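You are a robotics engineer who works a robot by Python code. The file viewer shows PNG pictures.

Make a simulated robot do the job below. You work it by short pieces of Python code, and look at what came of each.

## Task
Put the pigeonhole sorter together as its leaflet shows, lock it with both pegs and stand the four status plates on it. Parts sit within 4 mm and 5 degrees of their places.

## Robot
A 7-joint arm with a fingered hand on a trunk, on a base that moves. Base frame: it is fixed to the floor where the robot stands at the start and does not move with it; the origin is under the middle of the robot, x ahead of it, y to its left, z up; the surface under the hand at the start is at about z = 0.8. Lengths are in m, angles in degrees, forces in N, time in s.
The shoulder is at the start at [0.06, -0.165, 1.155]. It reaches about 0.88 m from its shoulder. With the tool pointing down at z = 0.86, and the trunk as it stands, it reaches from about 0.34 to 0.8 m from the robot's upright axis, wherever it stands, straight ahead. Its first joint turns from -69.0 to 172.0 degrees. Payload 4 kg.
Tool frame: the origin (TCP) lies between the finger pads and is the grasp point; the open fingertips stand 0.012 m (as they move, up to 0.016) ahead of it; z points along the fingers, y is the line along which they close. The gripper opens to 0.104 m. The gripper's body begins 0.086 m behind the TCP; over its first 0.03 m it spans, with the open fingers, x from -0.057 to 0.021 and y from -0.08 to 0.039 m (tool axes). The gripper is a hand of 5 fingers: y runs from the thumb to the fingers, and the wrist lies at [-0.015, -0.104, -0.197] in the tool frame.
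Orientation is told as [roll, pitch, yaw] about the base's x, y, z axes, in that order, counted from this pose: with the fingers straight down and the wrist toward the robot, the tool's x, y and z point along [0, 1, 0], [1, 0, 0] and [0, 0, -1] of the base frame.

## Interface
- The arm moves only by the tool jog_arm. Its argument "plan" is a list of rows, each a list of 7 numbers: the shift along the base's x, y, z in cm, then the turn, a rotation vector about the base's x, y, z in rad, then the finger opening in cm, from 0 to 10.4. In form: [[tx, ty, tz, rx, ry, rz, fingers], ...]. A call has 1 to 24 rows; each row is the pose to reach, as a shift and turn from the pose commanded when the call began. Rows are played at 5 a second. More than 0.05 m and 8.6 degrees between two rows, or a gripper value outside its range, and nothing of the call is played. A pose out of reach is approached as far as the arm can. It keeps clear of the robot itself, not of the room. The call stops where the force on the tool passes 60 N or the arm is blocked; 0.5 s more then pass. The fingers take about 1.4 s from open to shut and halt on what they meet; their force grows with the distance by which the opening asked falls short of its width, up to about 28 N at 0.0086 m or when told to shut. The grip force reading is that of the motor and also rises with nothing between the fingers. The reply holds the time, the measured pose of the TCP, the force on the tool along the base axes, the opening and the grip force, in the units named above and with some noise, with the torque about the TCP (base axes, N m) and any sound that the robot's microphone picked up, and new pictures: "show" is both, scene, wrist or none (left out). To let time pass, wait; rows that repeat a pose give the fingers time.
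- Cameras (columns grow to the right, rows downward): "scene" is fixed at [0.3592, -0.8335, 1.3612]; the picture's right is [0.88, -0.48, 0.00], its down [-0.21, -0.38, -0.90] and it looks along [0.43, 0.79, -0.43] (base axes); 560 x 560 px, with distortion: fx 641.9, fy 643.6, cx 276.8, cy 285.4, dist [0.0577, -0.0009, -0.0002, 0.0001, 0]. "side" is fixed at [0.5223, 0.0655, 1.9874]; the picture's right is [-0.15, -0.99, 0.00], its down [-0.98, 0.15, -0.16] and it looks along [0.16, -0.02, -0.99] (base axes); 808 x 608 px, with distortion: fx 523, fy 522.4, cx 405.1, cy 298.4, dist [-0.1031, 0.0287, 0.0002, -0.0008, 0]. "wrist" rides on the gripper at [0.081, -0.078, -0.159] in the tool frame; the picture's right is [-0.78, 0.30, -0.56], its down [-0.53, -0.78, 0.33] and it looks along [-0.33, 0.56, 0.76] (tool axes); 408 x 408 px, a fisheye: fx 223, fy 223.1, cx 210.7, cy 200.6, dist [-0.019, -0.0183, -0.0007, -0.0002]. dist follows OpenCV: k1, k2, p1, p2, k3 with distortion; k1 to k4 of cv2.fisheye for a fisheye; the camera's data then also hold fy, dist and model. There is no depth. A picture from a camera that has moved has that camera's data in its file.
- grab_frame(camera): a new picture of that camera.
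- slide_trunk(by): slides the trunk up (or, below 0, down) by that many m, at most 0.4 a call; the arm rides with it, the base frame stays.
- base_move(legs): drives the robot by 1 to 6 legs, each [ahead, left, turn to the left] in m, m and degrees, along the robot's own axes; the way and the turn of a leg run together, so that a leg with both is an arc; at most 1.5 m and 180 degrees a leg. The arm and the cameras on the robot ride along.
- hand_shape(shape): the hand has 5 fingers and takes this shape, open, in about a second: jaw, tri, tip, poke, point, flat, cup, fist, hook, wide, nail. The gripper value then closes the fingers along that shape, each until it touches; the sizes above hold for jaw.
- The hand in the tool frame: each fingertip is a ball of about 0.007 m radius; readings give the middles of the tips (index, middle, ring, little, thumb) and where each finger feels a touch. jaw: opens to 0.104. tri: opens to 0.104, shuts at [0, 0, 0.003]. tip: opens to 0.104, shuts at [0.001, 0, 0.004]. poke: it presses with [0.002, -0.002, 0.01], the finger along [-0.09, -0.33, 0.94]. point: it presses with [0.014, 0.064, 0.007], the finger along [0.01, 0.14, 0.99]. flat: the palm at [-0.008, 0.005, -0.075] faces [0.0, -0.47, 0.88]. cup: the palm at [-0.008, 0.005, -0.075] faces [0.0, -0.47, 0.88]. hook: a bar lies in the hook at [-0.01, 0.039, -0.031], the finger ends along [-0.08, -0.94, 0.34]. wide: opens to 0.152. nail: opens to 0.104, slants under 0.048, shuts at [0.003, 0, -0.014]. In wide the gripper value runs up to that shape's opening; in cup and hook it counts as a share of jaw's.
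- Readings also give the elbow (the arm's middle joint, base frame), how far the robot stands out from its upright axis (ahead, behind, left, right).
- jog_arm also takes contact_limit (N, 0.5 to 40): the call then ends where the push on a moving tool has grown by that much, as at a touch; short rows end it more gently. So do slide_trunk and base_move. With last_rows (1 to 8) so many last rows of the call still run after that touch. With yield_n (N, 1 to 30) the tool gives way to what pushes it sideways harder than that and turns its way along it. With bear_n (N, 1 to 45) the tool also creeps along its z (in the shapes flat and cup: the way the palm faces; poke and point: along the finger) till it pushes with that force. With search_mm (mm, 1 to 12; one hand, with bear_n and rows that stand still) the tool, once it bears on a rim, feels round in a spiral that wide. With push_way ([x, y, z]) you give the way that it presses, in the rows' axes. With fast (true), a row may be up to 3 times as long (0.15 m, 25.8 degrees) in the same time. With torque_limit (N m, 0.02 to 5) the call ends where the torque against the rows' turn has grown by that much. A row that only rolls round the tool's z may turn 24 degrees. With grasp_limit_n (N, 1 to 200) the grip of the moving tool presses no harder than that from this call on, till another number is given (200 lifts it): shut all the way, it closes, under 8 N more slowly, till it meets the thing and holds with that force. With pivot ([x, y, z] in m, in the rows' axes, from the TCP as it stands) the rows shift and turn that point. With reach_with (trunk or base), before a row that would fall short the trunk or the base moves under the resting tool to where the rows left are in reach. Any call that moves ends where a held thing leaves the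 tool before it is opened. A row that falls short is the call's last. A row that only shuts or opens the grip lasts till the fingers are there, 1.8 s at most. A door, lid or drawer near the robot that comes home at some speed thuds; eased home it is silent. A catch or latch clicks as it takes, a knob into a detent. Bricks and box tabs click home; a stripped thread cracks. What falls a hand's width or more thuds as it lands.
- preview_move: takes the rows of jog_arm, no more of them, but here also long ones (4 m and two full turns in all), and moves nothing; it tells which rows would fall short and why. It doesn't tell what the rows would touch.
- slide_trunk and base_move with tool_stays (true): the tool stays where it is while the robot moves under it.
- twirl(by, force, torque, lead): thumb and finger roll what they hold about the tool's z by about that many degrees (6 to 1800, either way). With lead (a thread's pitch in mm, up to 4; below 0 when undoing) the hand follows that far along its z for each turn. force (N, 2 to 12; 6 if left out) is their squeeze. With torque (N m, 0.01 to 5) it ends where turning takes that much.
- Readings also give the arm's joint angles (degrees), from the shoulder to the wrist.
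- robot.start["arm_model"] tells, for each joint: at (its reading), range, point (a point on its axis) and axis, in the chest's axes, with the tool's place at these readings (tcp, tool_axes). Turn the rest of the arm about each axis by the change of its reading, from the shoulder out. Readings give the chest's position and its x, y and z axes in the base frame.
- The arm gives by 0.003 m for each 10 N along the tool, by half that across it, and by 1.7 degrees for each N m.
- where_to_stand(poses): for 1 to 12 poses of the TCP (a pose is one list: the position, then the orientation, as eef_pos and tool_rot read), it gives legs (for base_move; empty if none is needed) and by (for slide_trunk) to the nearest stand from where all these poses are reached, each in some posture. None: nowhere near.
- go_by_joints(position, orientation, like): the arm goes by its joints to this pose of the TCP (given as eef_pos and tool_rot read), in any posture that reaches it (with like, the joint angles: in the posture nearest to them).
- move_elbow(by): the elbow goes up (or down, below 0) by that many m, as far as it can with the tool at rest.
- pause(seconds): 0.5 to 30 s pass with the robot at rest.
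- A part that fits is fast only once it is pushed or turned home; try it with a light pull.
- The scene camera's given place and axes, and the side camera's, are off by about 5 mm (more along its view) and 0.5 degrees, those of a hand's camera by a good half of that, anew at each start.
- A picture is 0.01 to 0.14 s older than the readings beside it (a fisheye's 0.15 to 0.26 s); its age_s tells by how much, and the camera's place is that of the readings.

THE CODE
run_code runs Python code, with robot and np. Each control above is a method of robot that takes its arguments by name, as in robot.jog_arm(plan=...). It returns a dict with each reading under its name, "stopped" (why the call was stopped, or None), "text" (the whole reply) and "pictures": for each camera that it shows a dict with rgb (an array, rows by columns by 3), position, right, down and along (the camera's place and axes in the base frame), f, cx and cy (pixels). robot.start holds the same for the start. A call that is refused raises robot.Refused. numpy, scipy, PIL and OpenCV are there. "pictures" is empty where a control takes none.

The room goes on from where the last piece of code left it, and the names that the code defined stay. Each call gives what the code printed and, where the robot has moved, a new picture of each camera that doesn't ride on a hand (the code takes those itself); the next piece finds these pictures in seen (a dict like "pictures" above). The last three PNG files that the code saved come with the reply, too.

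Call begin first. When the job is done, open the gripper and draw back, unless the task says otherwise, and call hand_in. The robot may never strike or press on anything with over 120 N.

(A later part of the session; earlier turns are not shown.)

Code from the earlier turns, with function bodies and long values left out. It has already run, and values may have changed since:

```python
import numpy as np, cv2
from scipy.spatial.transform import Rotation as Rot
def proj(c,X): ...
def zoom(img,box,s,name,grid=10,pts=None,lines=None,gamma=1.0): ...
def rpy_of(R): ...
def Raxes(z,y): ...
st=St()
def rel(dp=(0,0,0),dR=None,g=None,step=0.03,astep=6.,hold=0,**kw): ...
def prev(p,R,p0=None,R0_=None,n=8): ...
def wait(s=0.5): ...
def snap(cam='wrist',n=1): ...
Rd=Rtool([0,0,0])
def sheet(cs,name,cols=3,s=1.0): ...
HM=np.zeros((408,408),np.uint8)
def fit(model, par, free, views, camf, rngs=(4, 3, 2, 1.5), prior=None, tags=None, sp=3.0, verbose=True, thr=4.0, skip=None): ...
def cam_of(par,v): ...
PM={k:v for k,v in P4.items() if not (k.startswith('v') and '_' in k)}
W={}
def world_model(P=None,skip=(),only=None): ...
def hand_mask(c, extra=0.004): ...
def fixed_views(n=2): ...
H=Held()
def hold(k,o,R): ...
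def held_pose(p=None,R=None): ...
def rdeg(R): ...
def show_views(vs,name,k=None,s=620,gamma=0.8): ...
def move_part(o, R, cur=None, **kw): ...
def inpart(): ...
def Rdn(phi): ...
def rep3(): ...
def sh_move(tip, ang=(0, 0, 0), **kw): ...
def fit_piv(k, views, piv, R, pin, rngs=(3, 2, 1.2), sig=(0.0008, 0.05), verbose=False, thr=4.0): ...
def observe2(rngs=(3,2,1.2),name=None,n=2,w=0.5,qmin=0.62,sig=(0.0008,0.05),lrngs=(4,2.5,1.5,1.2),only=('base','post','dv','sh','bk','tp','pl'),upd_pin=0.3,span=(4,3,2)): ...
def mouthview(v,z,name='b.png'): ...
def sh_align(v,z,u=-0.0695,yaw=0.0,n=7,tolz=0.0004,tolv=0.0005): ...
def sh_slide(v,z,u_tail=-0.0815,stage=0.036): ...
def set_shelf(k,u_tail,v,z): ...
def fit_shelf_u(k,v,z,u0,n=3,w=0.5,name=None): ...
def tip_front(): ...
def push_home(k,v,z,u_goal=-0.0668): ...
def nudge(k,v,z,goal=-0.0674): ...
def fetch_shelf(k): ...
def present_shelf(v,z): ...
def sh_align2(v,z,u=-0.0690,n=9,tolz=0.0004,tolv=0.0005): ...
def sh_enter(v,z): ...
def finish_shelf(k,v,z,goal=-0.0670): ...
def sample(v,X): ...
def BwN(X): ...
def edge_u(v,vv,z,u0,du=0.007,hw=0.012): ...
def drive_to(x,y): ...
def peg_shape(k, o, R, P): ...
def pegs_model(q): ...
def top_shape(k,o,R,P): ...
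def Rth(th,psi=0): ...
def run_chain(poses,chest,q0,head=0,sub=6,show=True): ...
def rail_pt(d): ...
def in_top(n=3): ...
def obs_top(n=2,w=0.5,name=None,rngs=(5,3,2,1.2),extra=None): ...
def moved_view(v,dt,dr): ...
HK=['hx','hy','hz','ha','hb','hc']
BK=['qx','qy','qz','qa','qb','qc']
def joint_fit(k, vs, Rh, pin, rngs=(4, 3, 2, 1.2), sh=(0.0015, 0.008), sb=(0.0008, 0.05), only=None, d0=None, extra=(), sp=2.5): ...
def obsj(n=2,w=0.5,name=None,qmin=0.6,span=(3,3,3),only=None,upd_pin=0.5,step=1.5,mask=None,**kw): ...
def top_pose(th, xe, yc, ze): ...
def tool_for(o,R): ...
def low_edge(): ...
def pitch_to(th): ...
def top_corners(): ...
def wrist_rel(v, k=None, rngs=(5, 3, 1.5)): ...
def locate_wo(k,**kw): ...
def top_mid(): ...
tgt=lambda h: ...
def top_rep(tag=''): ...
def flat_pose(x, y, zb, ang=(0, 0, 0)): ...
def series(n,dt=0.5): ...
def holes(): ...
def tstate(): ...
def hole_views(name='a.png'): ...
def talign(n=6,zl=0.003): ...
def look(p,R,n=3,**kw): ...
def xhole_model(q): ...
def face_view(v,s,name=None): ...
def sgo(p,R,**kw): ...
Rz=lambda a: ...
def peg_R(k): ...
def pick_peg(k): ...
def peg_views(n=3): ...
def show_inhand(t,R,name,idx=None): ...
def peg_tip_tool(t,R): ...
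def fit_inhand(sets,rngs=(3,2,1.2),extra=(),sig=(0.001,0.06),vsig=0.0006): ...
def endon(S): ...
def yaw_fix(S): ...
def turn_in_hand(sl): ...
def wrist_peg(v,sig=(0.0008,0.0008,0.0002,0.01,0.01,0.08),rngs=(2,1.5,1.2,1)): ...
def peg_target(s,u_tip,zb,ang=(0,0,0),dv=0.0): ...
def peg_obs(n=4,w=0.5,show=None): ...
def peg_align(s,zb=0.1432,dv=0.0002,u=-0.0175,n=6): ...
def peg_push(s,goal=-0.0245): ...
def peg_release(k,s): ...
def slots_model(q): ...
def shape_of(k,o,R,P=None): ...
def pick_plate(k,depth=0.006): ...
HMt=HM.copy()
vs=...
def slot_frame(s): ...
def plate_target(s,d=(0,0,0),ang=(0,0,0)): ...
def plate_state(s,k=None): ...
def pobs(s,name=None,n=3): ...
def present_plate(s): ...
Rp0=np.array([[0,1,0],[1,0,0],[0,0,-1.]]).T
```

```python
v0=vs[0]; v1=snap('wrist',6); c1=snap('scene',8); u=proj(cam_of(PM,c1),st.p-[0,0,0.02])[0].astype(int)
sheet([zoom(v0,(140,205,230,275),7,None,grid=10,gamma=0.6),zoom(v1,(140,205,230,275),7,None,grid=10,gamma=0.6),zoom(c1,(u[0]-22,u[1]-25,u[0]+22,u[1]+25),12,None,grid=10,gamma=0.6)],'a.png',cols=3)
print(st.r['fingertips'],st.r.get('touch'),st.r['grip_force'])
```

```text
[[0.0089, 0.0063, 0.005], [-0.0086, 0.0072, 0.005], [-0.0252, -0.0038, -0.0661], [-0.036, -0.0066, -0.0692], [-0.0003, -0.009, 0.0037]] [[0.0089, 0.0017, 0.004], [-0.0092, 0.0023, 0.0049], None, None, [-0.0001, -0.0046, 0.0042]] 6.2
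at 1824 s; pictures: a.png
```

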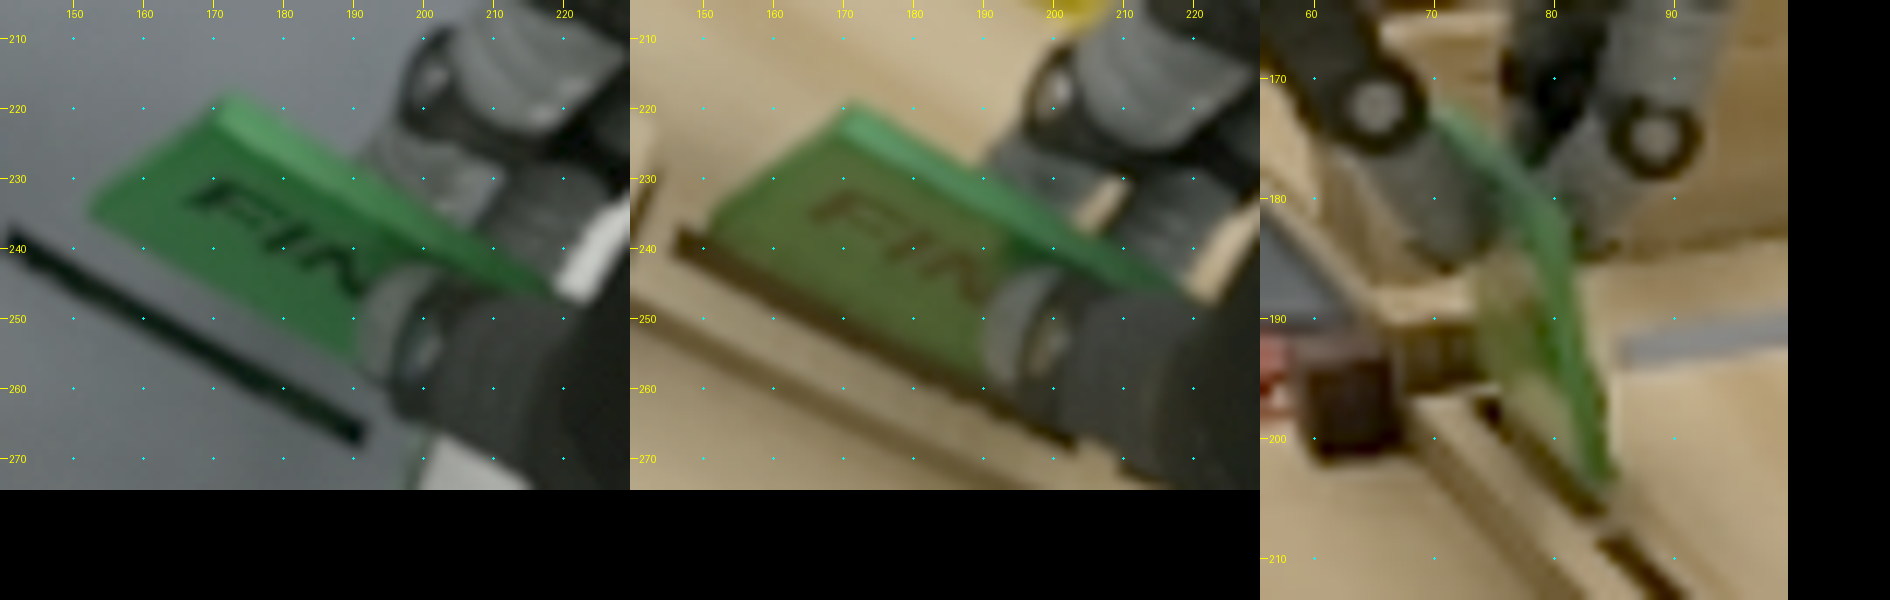

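```python
def joint_fit(k,vs,Rh,pin,rngs=(4,3,2,1.2),sh=(0.0015,0.008),sb=(0.0008,0.05),only=None,d0=None,extra=(),sp=2.5):
    v0=vs[0]; env,occ=world_model(skip=(k,),only=only)
    if len(sb)==2: sb=(sb[0],)*3+(sb[1],)*3
    def poses(q):
        tp=v0['tp']+np.array([q[a] for a in HK[:3]]); tR=Rot.from_rotvec([q[a] for a in HK[3:]]).as_matrix()@v0['tR']
        R=tR@Rot.from_rotvec([q[a] for a in BK[3:]]).as_matrix()@Rh; o=tp-R@(pin+np.array([q[a] for a in BK[:3]]))
        return tp,tR,o,R
    envw=[(a,b,c,d,t.split('@')[0]+'|w') for a,b,c,d,t in env if '@scene' not in t]
    def model(q):
        _,_,o,R=poses(q); s,b=shape_of(k,o,R,q); return s+envw,b+occ
    def camf(q,v):
        if v['cam']=='wrist': v=moved_view(v,np.array([q[a] for a in HK[:3]]),np.array([q[a] for a in HK[3:]]))
        return cam_of(q,v)
    par={**PM,**{a:0. for a in HK+BK}}
    if d0: par.update(d0)
    pr={**{a:(0.,sh[i//3]) for i,a in enumerate(HK)},**{a:(0.,sb[i]) for i,a in enumerate(BK)},**{a:0.002 for a in extra}}
    Q,sd,obs=fit(model,par,HK+BK+list(extra),vs,camf,rngs=rngs,prior=pr,sp=sp,verbose=False)
    tp,tR,o,R=poses(Q); st.Q=Q; st.sd=sd
    return tp,tR,o,R,[moved_view(v0,tp-v0['tp'],Rot.from_matrix(tR@v0['tR'].T).as_rotvec())]+vs[1:]
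def pobs(s,name=None,n=3):
    w=Rot.from_matrix(H.R@Rp0.T).as_rotvec(); w[1]=H.ip; H.R=Rot.from_rotvec(w).as_matrix()@Rp0; H.pin=np.r_[H.pin[0],H.pin0[1:]]; H.t=-H.R@H.pin
    obsj(n=n,mask=HMt,name=name,qmin=0.3,rngs=(2.5,1.8,1.2,1),sp=1.2,sb=(0.0007,0.0004,0.0003,0.04,0.004,0.04),upd_pin=1.0); m,l,r,a=plate_state(s)
    print('t',st.r['t'],'foot',(m*1000).round(1),'L',(l[[0,2]]*1000).round(1),'R',(r[[0,2]]*1000).round(1),'ang',a,'tcp',inpart(),'inhand',rdeg(H.R@Rp0.T),'q',round(st.q,2),'F',st.r.get('mean force')); return m,l,r,a
H.ip=np.radians(-0.3); H.pin0=np.array([0,-0.0007,-0.0059])
m,l,r,a=pobs(1.5)
move_part(*plate_target(1.5,(0,0,0.003)),step=0.002,astep=1,hold=1); pobs(1.5,'a.png')
```

```text
t 1824.7 foot [ 2.2 -1.4  6.6] L [2.4 5.1] R [1.9 8.1] ang [-2.52 -1.51 -0.41] tcp [ 0.8 -0.7 -5.8] inhand [ 4.99 -0.28 -3.08] q 0.66 F [0.05, 0.32, 0.22]
t 1826.1 foot [-1.1 -0.6  1.5] L [-1.   1.7] R [-1.1  1.3] ang [ 0.29  0.95 -0.08] tcp [ 1.2 -0.8 -5.8] inhand [ 6.49 -0.26 -3.36] q 0.73 F [-0.42, -0.17, 0.05]
at 1826 s; pictures: scene, side, a.png
```

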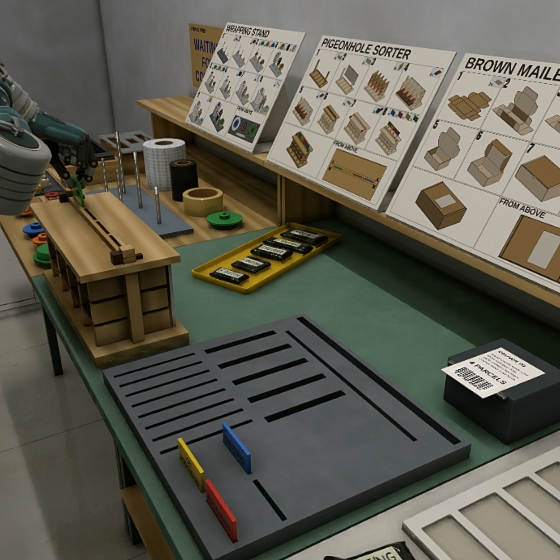

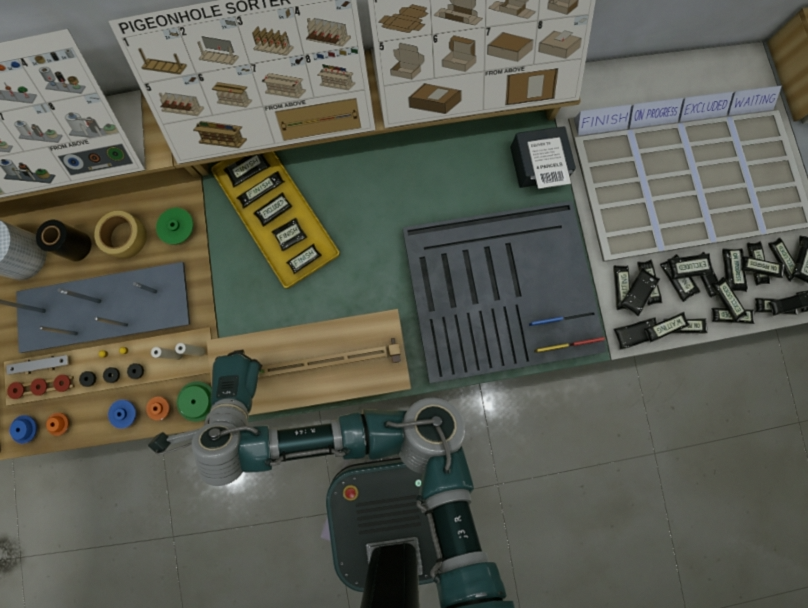

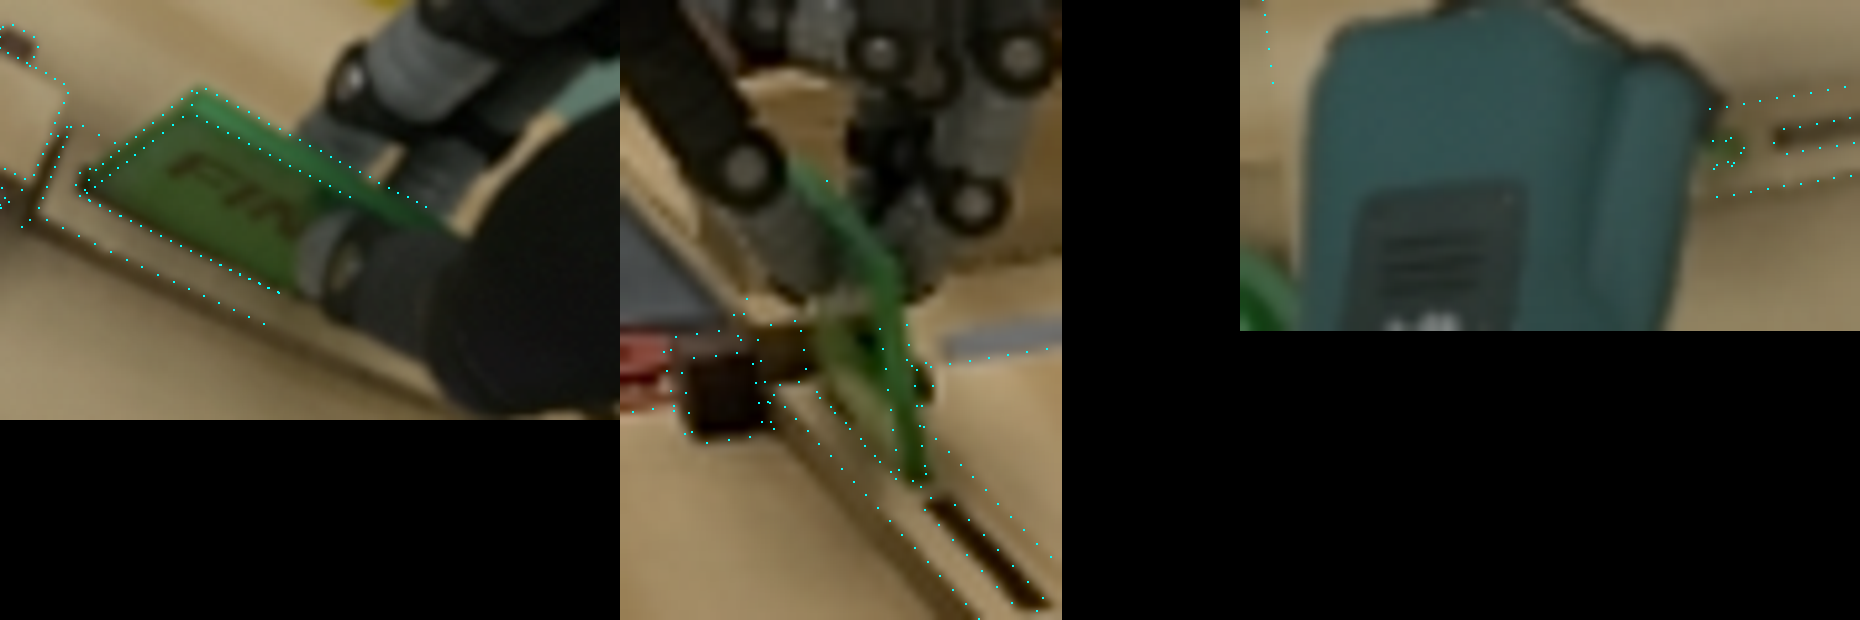

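```python
c,Rs=slot_frame(1.5)
rel(Rs@np.array([0.0007,0.0006,0]),step=0.001,hold=1); pobs(1.5)
r=rel(Rs@np.array([0,0,-0.006]),step=0.0005,contact_limit=1.5); print(r['stopped'],r['wrist_force']); pobs(1.5,'a.png')
```

```text
t 1827.1 foot [-1.6  0.6  2.1] L [-0.9  2.3] R [-2.3  1.9] ang [ 0.37  1.59 -1.17] tcp [ 0.6 -0.9 -5.9] inhand [ 7.33 -0.2  -2.3 ] q 0.63 F [0.26, -0.28, -0.23]
stopped in row 4: the force on the tool changed by as much as was asked; the commanded pose now lies on the row's line, as far along as the tool got [-0.4, -0.2, 1.5]
t 1828.9 foot [-1.2  0.2  1.7] L [-1.1  1.7] R [-1.4  1.6] ang [ 0.11  2.07 -0.24] tcp [ 1.  -0.7 -5.8] inhand [ 7.95 -0.35 -3.26] q 0.59 F [-0.16, -0.1, 1.01]
at 1829 s; pictures: scene, side, a.png
```

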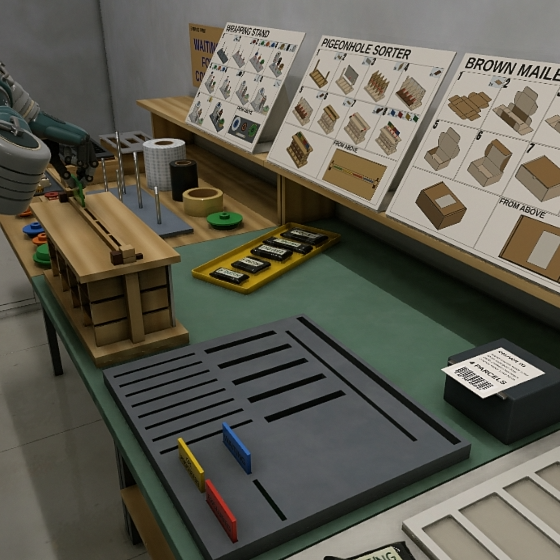

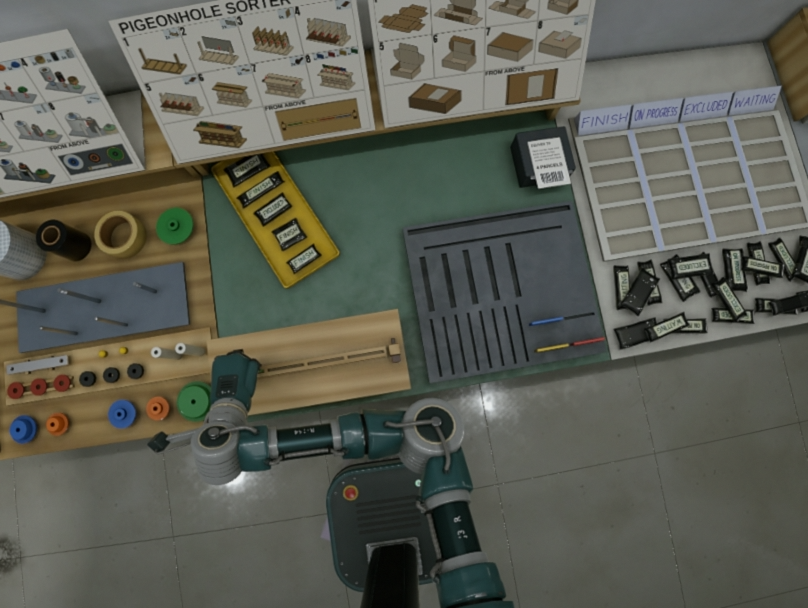

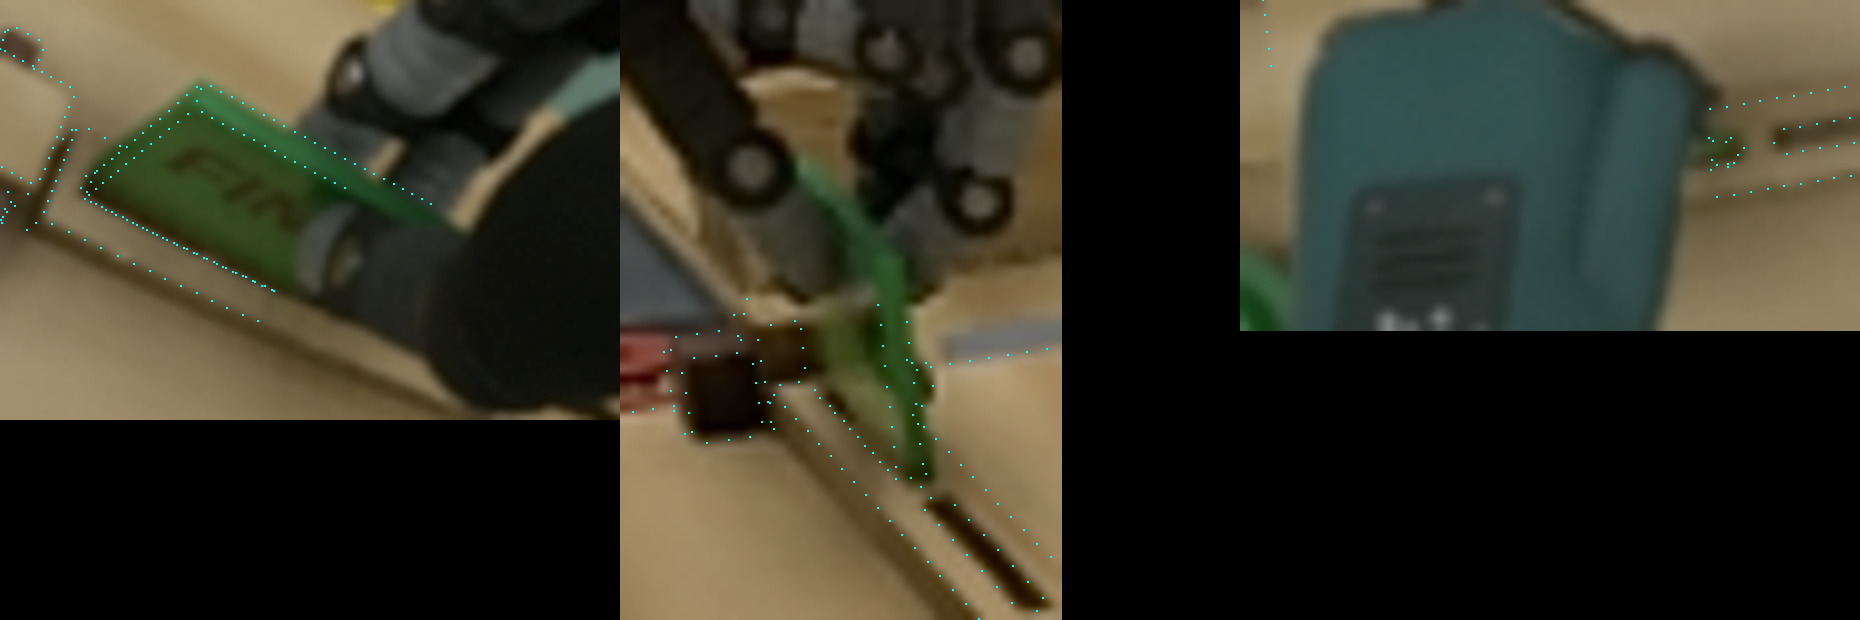

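```python
rel((0,0,0.003),step=0.001,hold=1)
def chroma(v,k):
    im=v['rgb'].astype(np.float32); Rr,G,B=im[...,0],im[...,1],im[...,2]
    f={'plg':(G-Rr)*3,'plr':(Rr-1.6*G+0.3*B)*2,'ply':(G-1.5*B)*2,'plb':(B-Rr)*2}[k]
    w=dict(v); w['rgb']=np.repeat(np.clip(128+f,0,255)[...,None],3,2).astype(np.uint8); return w
wait(0.5); k='plg'; W[k]=held_pose(); v=locate_wo(k,n=6,w=0,rngs=(3,2,1.2)); c=snap('scene',8); print(st.tp-st.p)
u=proj(cam_of(PM,c),st.p-[0,0,0.02])[0].astype(int)
sheet([zoom(v,(140,205,230,275),7,None,grid=10,gamma=0.6),zoom(chroma(v,k),(140,205,230,275),7,None,grid=10),zoom(chroma(c,k),(u[0]-22,u[1]-25,u[0]+22,u[1]+25),12,None,grid=10)],'a.png',cols=3)
```

```text
[-0.0016  0.0006 -0.0007]
at 1830 s; pictures: scene, side, a.png
```

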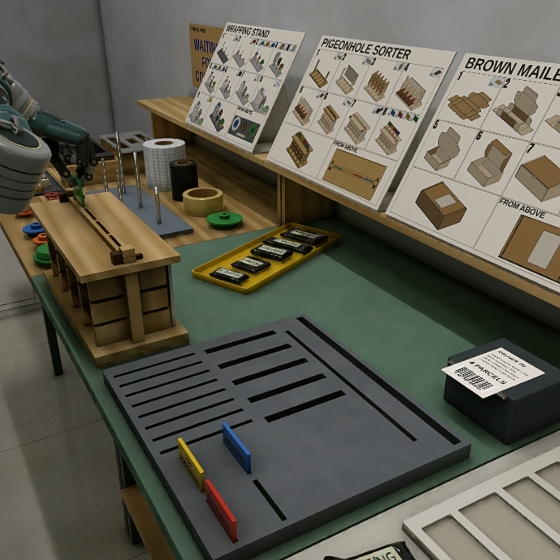

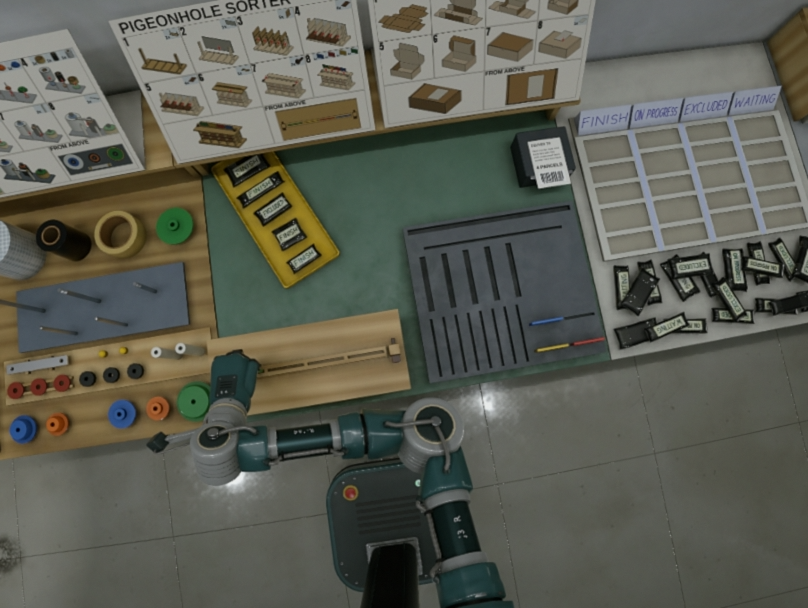

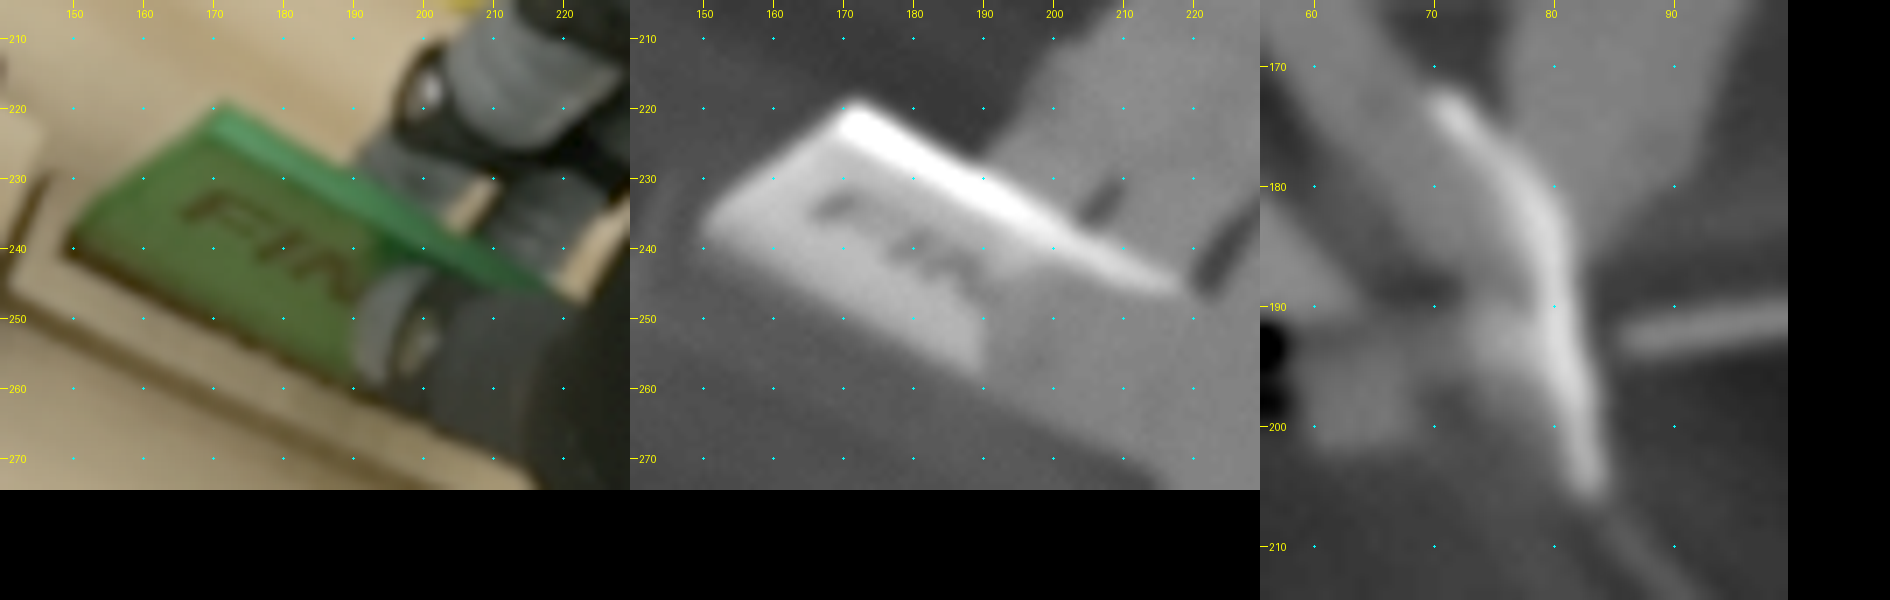

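```python
def plate_fit(k,vs,sig=(0.0008,0.0006,0.0006,0.05,0.008,0.05),extra=(),rngs=(3,2,1.5,1.2)):
    cv=[chroma(x,k) for x in vs]; cv[0]['mask']=HMt; _,occ=world_model(skip=(k,))
    w=Rot.from_matrix(H.R@Rp0.T).as_rotvec(); w[1]=H.ip; Rh=Rot.from_rotvec(w).as_matrix()@Rp0; pin=H.pin0.copy()
    def pose(q):
        R=st.tR@Rot.from_rotvec([q[a] for a in BK[3:]]).as_matrix()@Rh; return st.tp-R@(pin+np.array([q[a] for a in BK[:3]])),R
    def model(q):
        s,b=shape_of(k,*pose(q),q); return s,b+occ
    Q,sd,_=fit(model,{**PM,**{a:0. for a in BK}},BK+list(extra),cv,cam_of,rngs=rngs,prior={**{a:(0.,sig[i]) for i,a in enumerate(BK)},**{a:0.001 for a in extra}},sp=1.2,verbose=False,thr=4)
    st.Q=Q; st.sd=sd; st.cv=cv; return pose(Q)
def pobs(s,name=None,n=4,w=0.5):
    k=H.k
    if w: wait(w)
    W[k]=held_pose(); v=locate_wo(k,n=n,w=0,rngs=(3,2,1.2),mask=HMt); c=snap('scene',n); c['mask']=hand_mask(c,extra=0.0)
    o,R=plate_fit(k,[v,c]); W[k]=(o,R); hold(k,o,R); H.pin=R.T@(st.tp-o); st.vs=[v,c]; m,l,r,a=plate_state(s)
    print('t',st.r['t'],'foot',(m*1000).round(1),'L',(l[[0,2]]*1000).round(1),'R',(r[[0,2]]*1000).round(1),'ang',a,'tcp',inpart(),'inhand',rdeg(H.R@Rp0.T),'F',st.r.get('mean force'))
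    if name: show_views([dict(v,mask=HMt),st.cv[0],c],name,k,gamma=0.7)
    return m,l,r,a
w=Rot.from_matrix(H.R@Rp0.T).as_rotvec(); w[0]=np.radians(5); H.R=Rot.from_rotvec(w).as_matrix()@Rp0
pobs(1.5,w=0); pobs(1.5,'a.png',w=0)
o,R=plate_fit('plg',st.vs,extra=['pH','pL']); print({k:(round(st.Q[k]*1000,2),round(st.sd[k]*1000,2)) for k in st.sd})
```

```text
t 1830.4 foot [1.6 0.5 3.5] L [2.2 3.6] R [1.1 3.4] ang [ 0.12 -1.63 -0.91] tcp [ 0.9 -0.8 -5.6] inhand [ 4.19 -0.31 -2.64] F [0.28, -0.08, -0.33]
t 1830.4 foot [1.5 0.5 3.4] L [2.3 3.5] R [0.7 3.3] ang [ 0.17 -1.6  -1.29] tcp [ 1.  -0.8 -5.5] inhand [ 4.23 -0.27 -2.26] F [0.28, -0.08, -0.33]
{'qx': (np.float64(0.95), np.float64(0.27)), 'qy': (np.float64(-0.05), np.float64(0.42)), 'qz': (np.float64(0.34), np.float64(0.51)), 'qa': (np.float64(-1.92), np.float64(10.52)), 'qb': (np.float64(0.06), np.float64(7.54)), 'qc': (np.float64(-0.23), np.float64(8.1)), 'pH': (np.float64(44.27), np.float64(0.88)), 'pL': (np.float64(69.07), np.float64(0.8))}
at 1830 s; pictures: a.png
```

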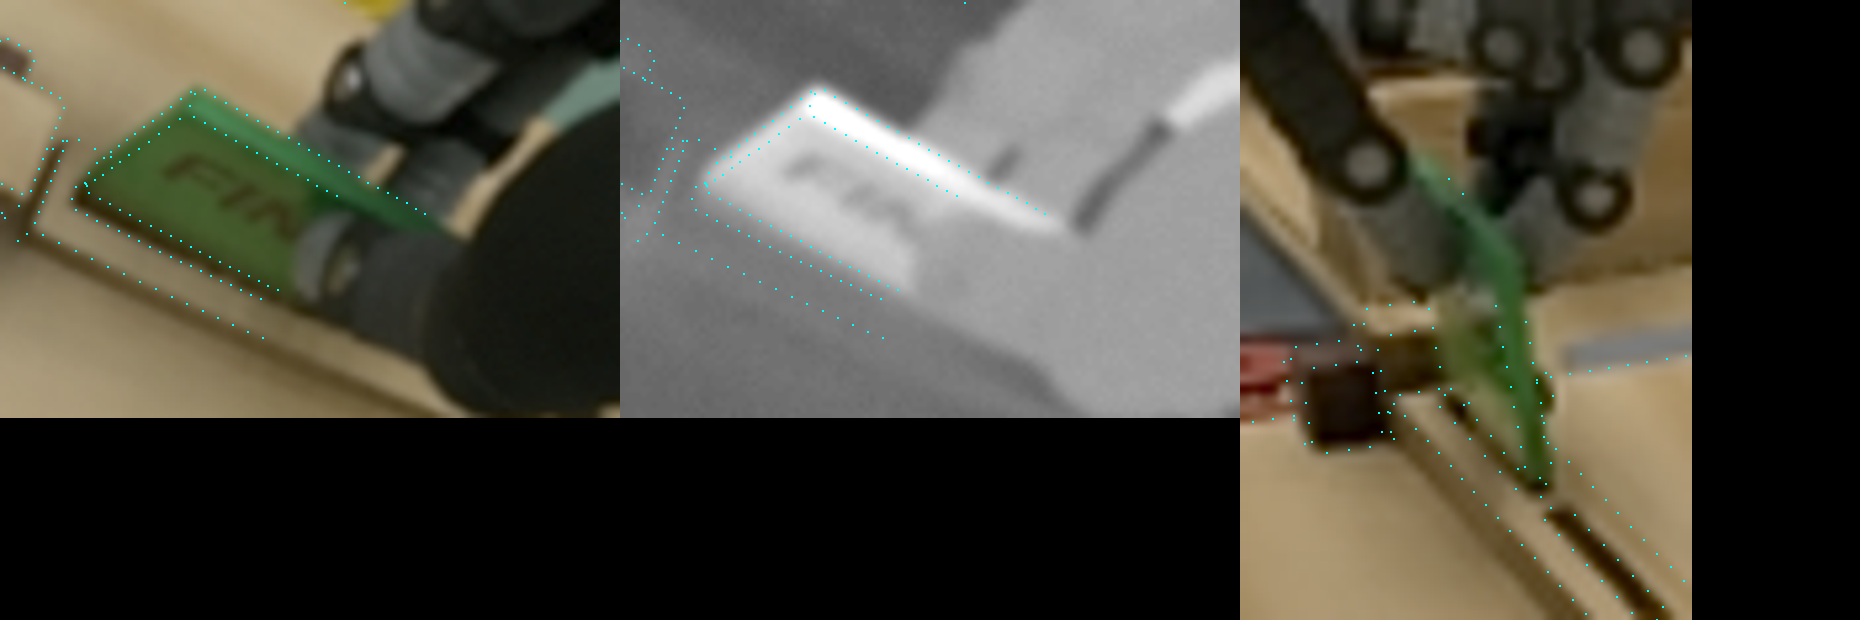

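```python
def plate_align(s,z=0.0025,n=8):
    c,Rs=slot_frame(s)
    for i in range(n+1):
        m,l,r,a=plate_state(s)
        if abs(m[0])<0.0003 and max(abs(l[0]),abs(r[0]))<0.0006 and abs(m[1])<0.0005 and m[2]<z+0.0012 and abs(a[1])<1.5 and abs(a[0])<1.2: return True
        if i==n: return False
        if abs(a[2])>0.6 or abs(a[1])>1.3 or abs(a[0])>1.0: move_part(*plate_target(s,(0,0,z+0.0005),(a[0] if abs(a[0])<0.7 else 0,a[1] if abs(a[1])<0.8 else 0,0)),step=0.0015,astep=1,hold=1)
        else:
            e=np.array([0,0,z])-m
            if abs(e[2])<0.0007: e[2]=0
            rel(Rs@(e*0.85),step=0.0015,hold=1)
        pobs(s)
def plate_enter(s,tries=3):
    c,Rs=slot_frame(s)
    for t in range(tries):
        if not plate_align(s): continue
        m=plate_state(s)[0]
        r=rel(Rs@np.array([0,0,-m[2]-0.004]),step=0.0005,contact_limit=1.5); print(r['stopped'],r['wrist_force']); m,l,r_,a=pobs(s,'a.png')
        if m[2]<-0.0015: return True
        rel((0,0,0.003),step=0.001,hold=1); pobs(s)
    return False
print(plate_enter(1.5,2))
```

```text
t 1831.8 foot [-0.   0.2  3.6] L [-0.4  3.8] R [0.3 3.4] ang [ 0.38 -0.67  0.56] tcp [ 1.1 -0.7 -5.6] inhand [ 3.76 -0.37 -2.67] F [0.05, 0.17, -0.13]
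stopped in row 13: the force on the tool changed by as much as was asked; the commanded pose now lies on the row's line, as far along as the tool got [0.7, -0.7, 0.9]
t 1835.4 foot [ 1.5 -0.4 -2.1] L [ 1.7 -1.8] R [ 1.3 -2.4] ang [ 0.51 -1.35 -0.38] tcp [ 0.6 -0.7 -5.8] inhand [ 3.09 -0.26 -1.73] F [-0.16, -0.68, 0.59]
True
at 1835 s; pictures: scene, side, a.png
```

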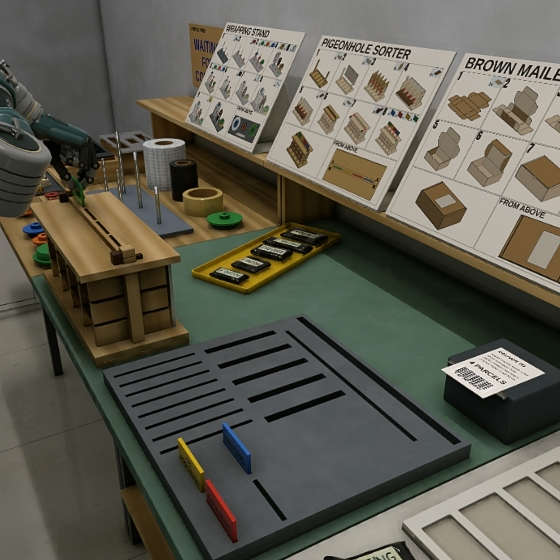

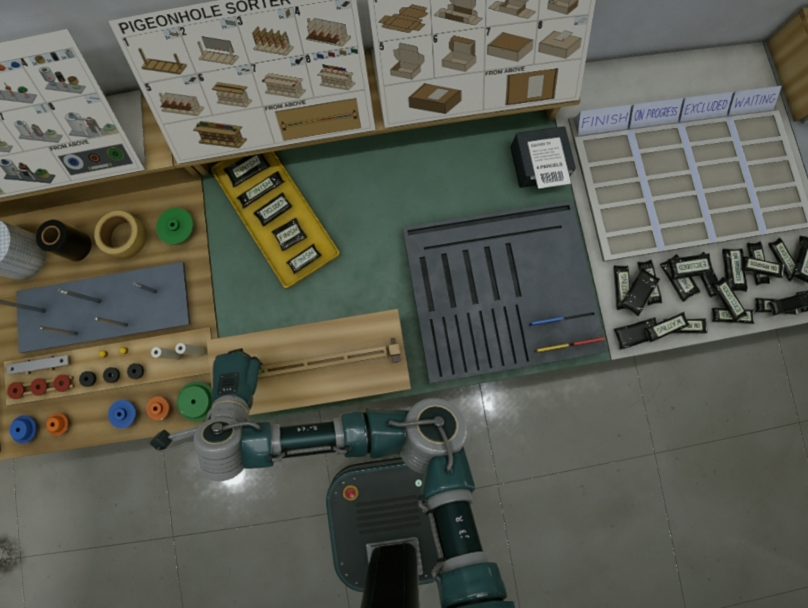

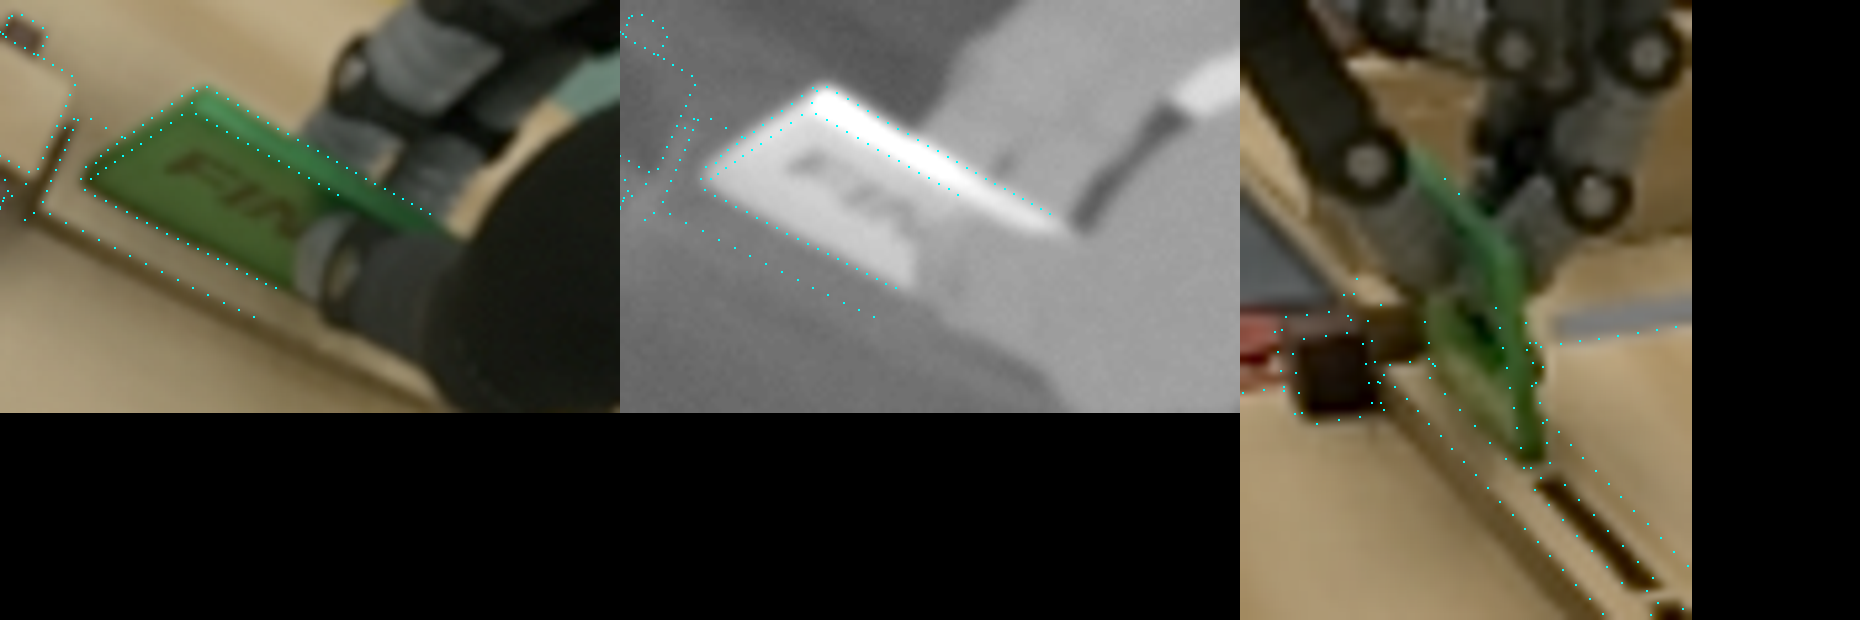

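```python
def plate_down(s):
    c,Rs=slot_frame(s); k=H.k
    for i in range(4):
        l=Rs.T@(st.tp-c); zf=l[2]-(PM['pH']+H.pin0[2]); e=np.array([0.0008-l[0],H.pin0[1]-l[1],0]); print('tcp',(l*1000).round(1),'foot z',round(zf*1000,1))
        r=rel(Rs@(np.clip(e,-0.0007,0.0007)*0.7+[0,0,-0.0055]),step=0.0006,contact_limit=3); wait(0.5); W[k]=held_pose(); locate_wo(k,n=3,w=0,rngs=(3,2,1.2),mask=HMt); f=st.r['mean force']; print(r['stopped'],f)
        l=Rs.T@(st.tp-c); zf=l[2]-(PM['pH']+H.pin0[2])
        if r['stopped'] or zf<-0.0125: break
    print('tcp',(l*1000).round(1),'foot z',round(zf*1000,1)); return zf
zf=plate_down(1.5)
```

```text
tcp [ 1.2 -1.5 36.3] foot z -1.9
stopped in row 8: the force on the tool changed by as much as was asked; the commanded pose now lies on the row's line, as far along as the tool got [0.1, -0.17, -0.15]
tcp [ 0.2 -1.5 34. ] foot z -4.2
at 1838 s; pictures: scene, side
```

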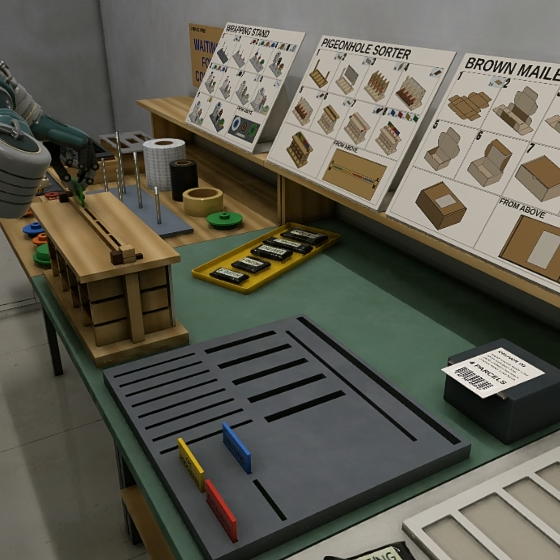

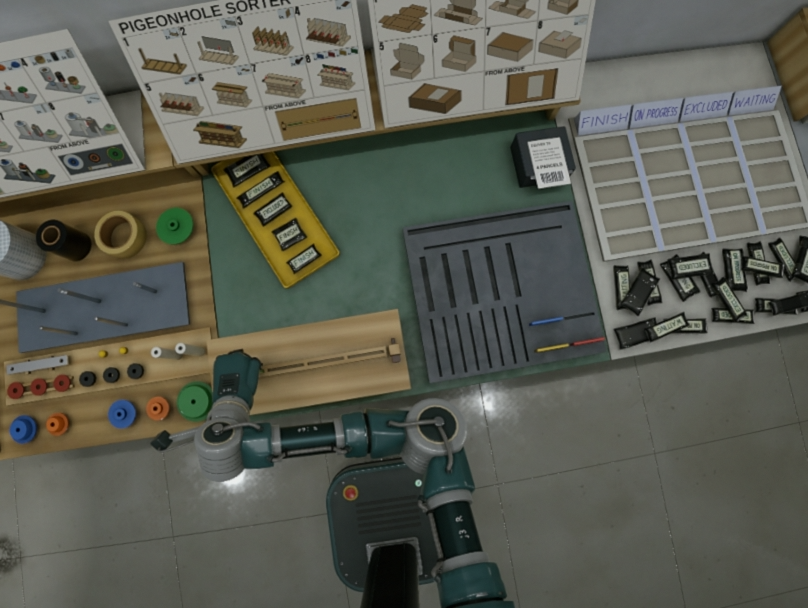

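```python
pobs(1.5,'b.png')
c,Rs=slot_frame(1.5)
r=rel(Rs@np.array([0.0004,0.0007,0]),step=0.001,hold=1); pobs(1.5)
zf=plate_down(1.5); pobs(1.5,'a.png')
```

```text
t 1838.6 foot [ 1.3 -0.8 -4.1] L [ 1.9 -3.8] R [ 0.6 -4.5] ang [ 0.57 -2.03 -1.05] tcp [ 0.5 -0.5 -5.8] inhand [ 2.57 -0.28 -1.06] F [-0.05, 0.47, -0.24]
t 1839.6 foot [ 1.4 -0.3 -4.2] L [ 1.9 -3.9] R [ 1.  -4.5] ang [ 0.5  -1.35 -0.75] tcp [ 0.5 -0.4 -5.8] inhand [ 3.08 -0.28 -1.34] F [0.12, -0.37, -0.3]
tcp [ 1.1 -1.  34.1] foot z -4.1
None [-0.3, -0.04, -0.05]
tcp [ 1.2 -1.  28.9] foot z -9.3
stopped in row 10: the force on the tool changed by as much as was asked; the commanded pose now lies on the row's line, as far along as the tool got [-0.32, -0.4, 1.33]
tcp [ 1.1 -0.4 27. ] foot z -11.2
t 1845.9 foot [  1.2   0.6 -11.2] L [  1.2 -11. ] R [  1.2 -11.5] ang [ 0.4  -0.34  0.06] tcp [ 0.4 -0.7 -5.8] inhand [ 4.1  -0.37 -2.14] F [-0.42, -1.36, 1.02]
at 1846 s; pictures: scene, side, b.png, a.png
```

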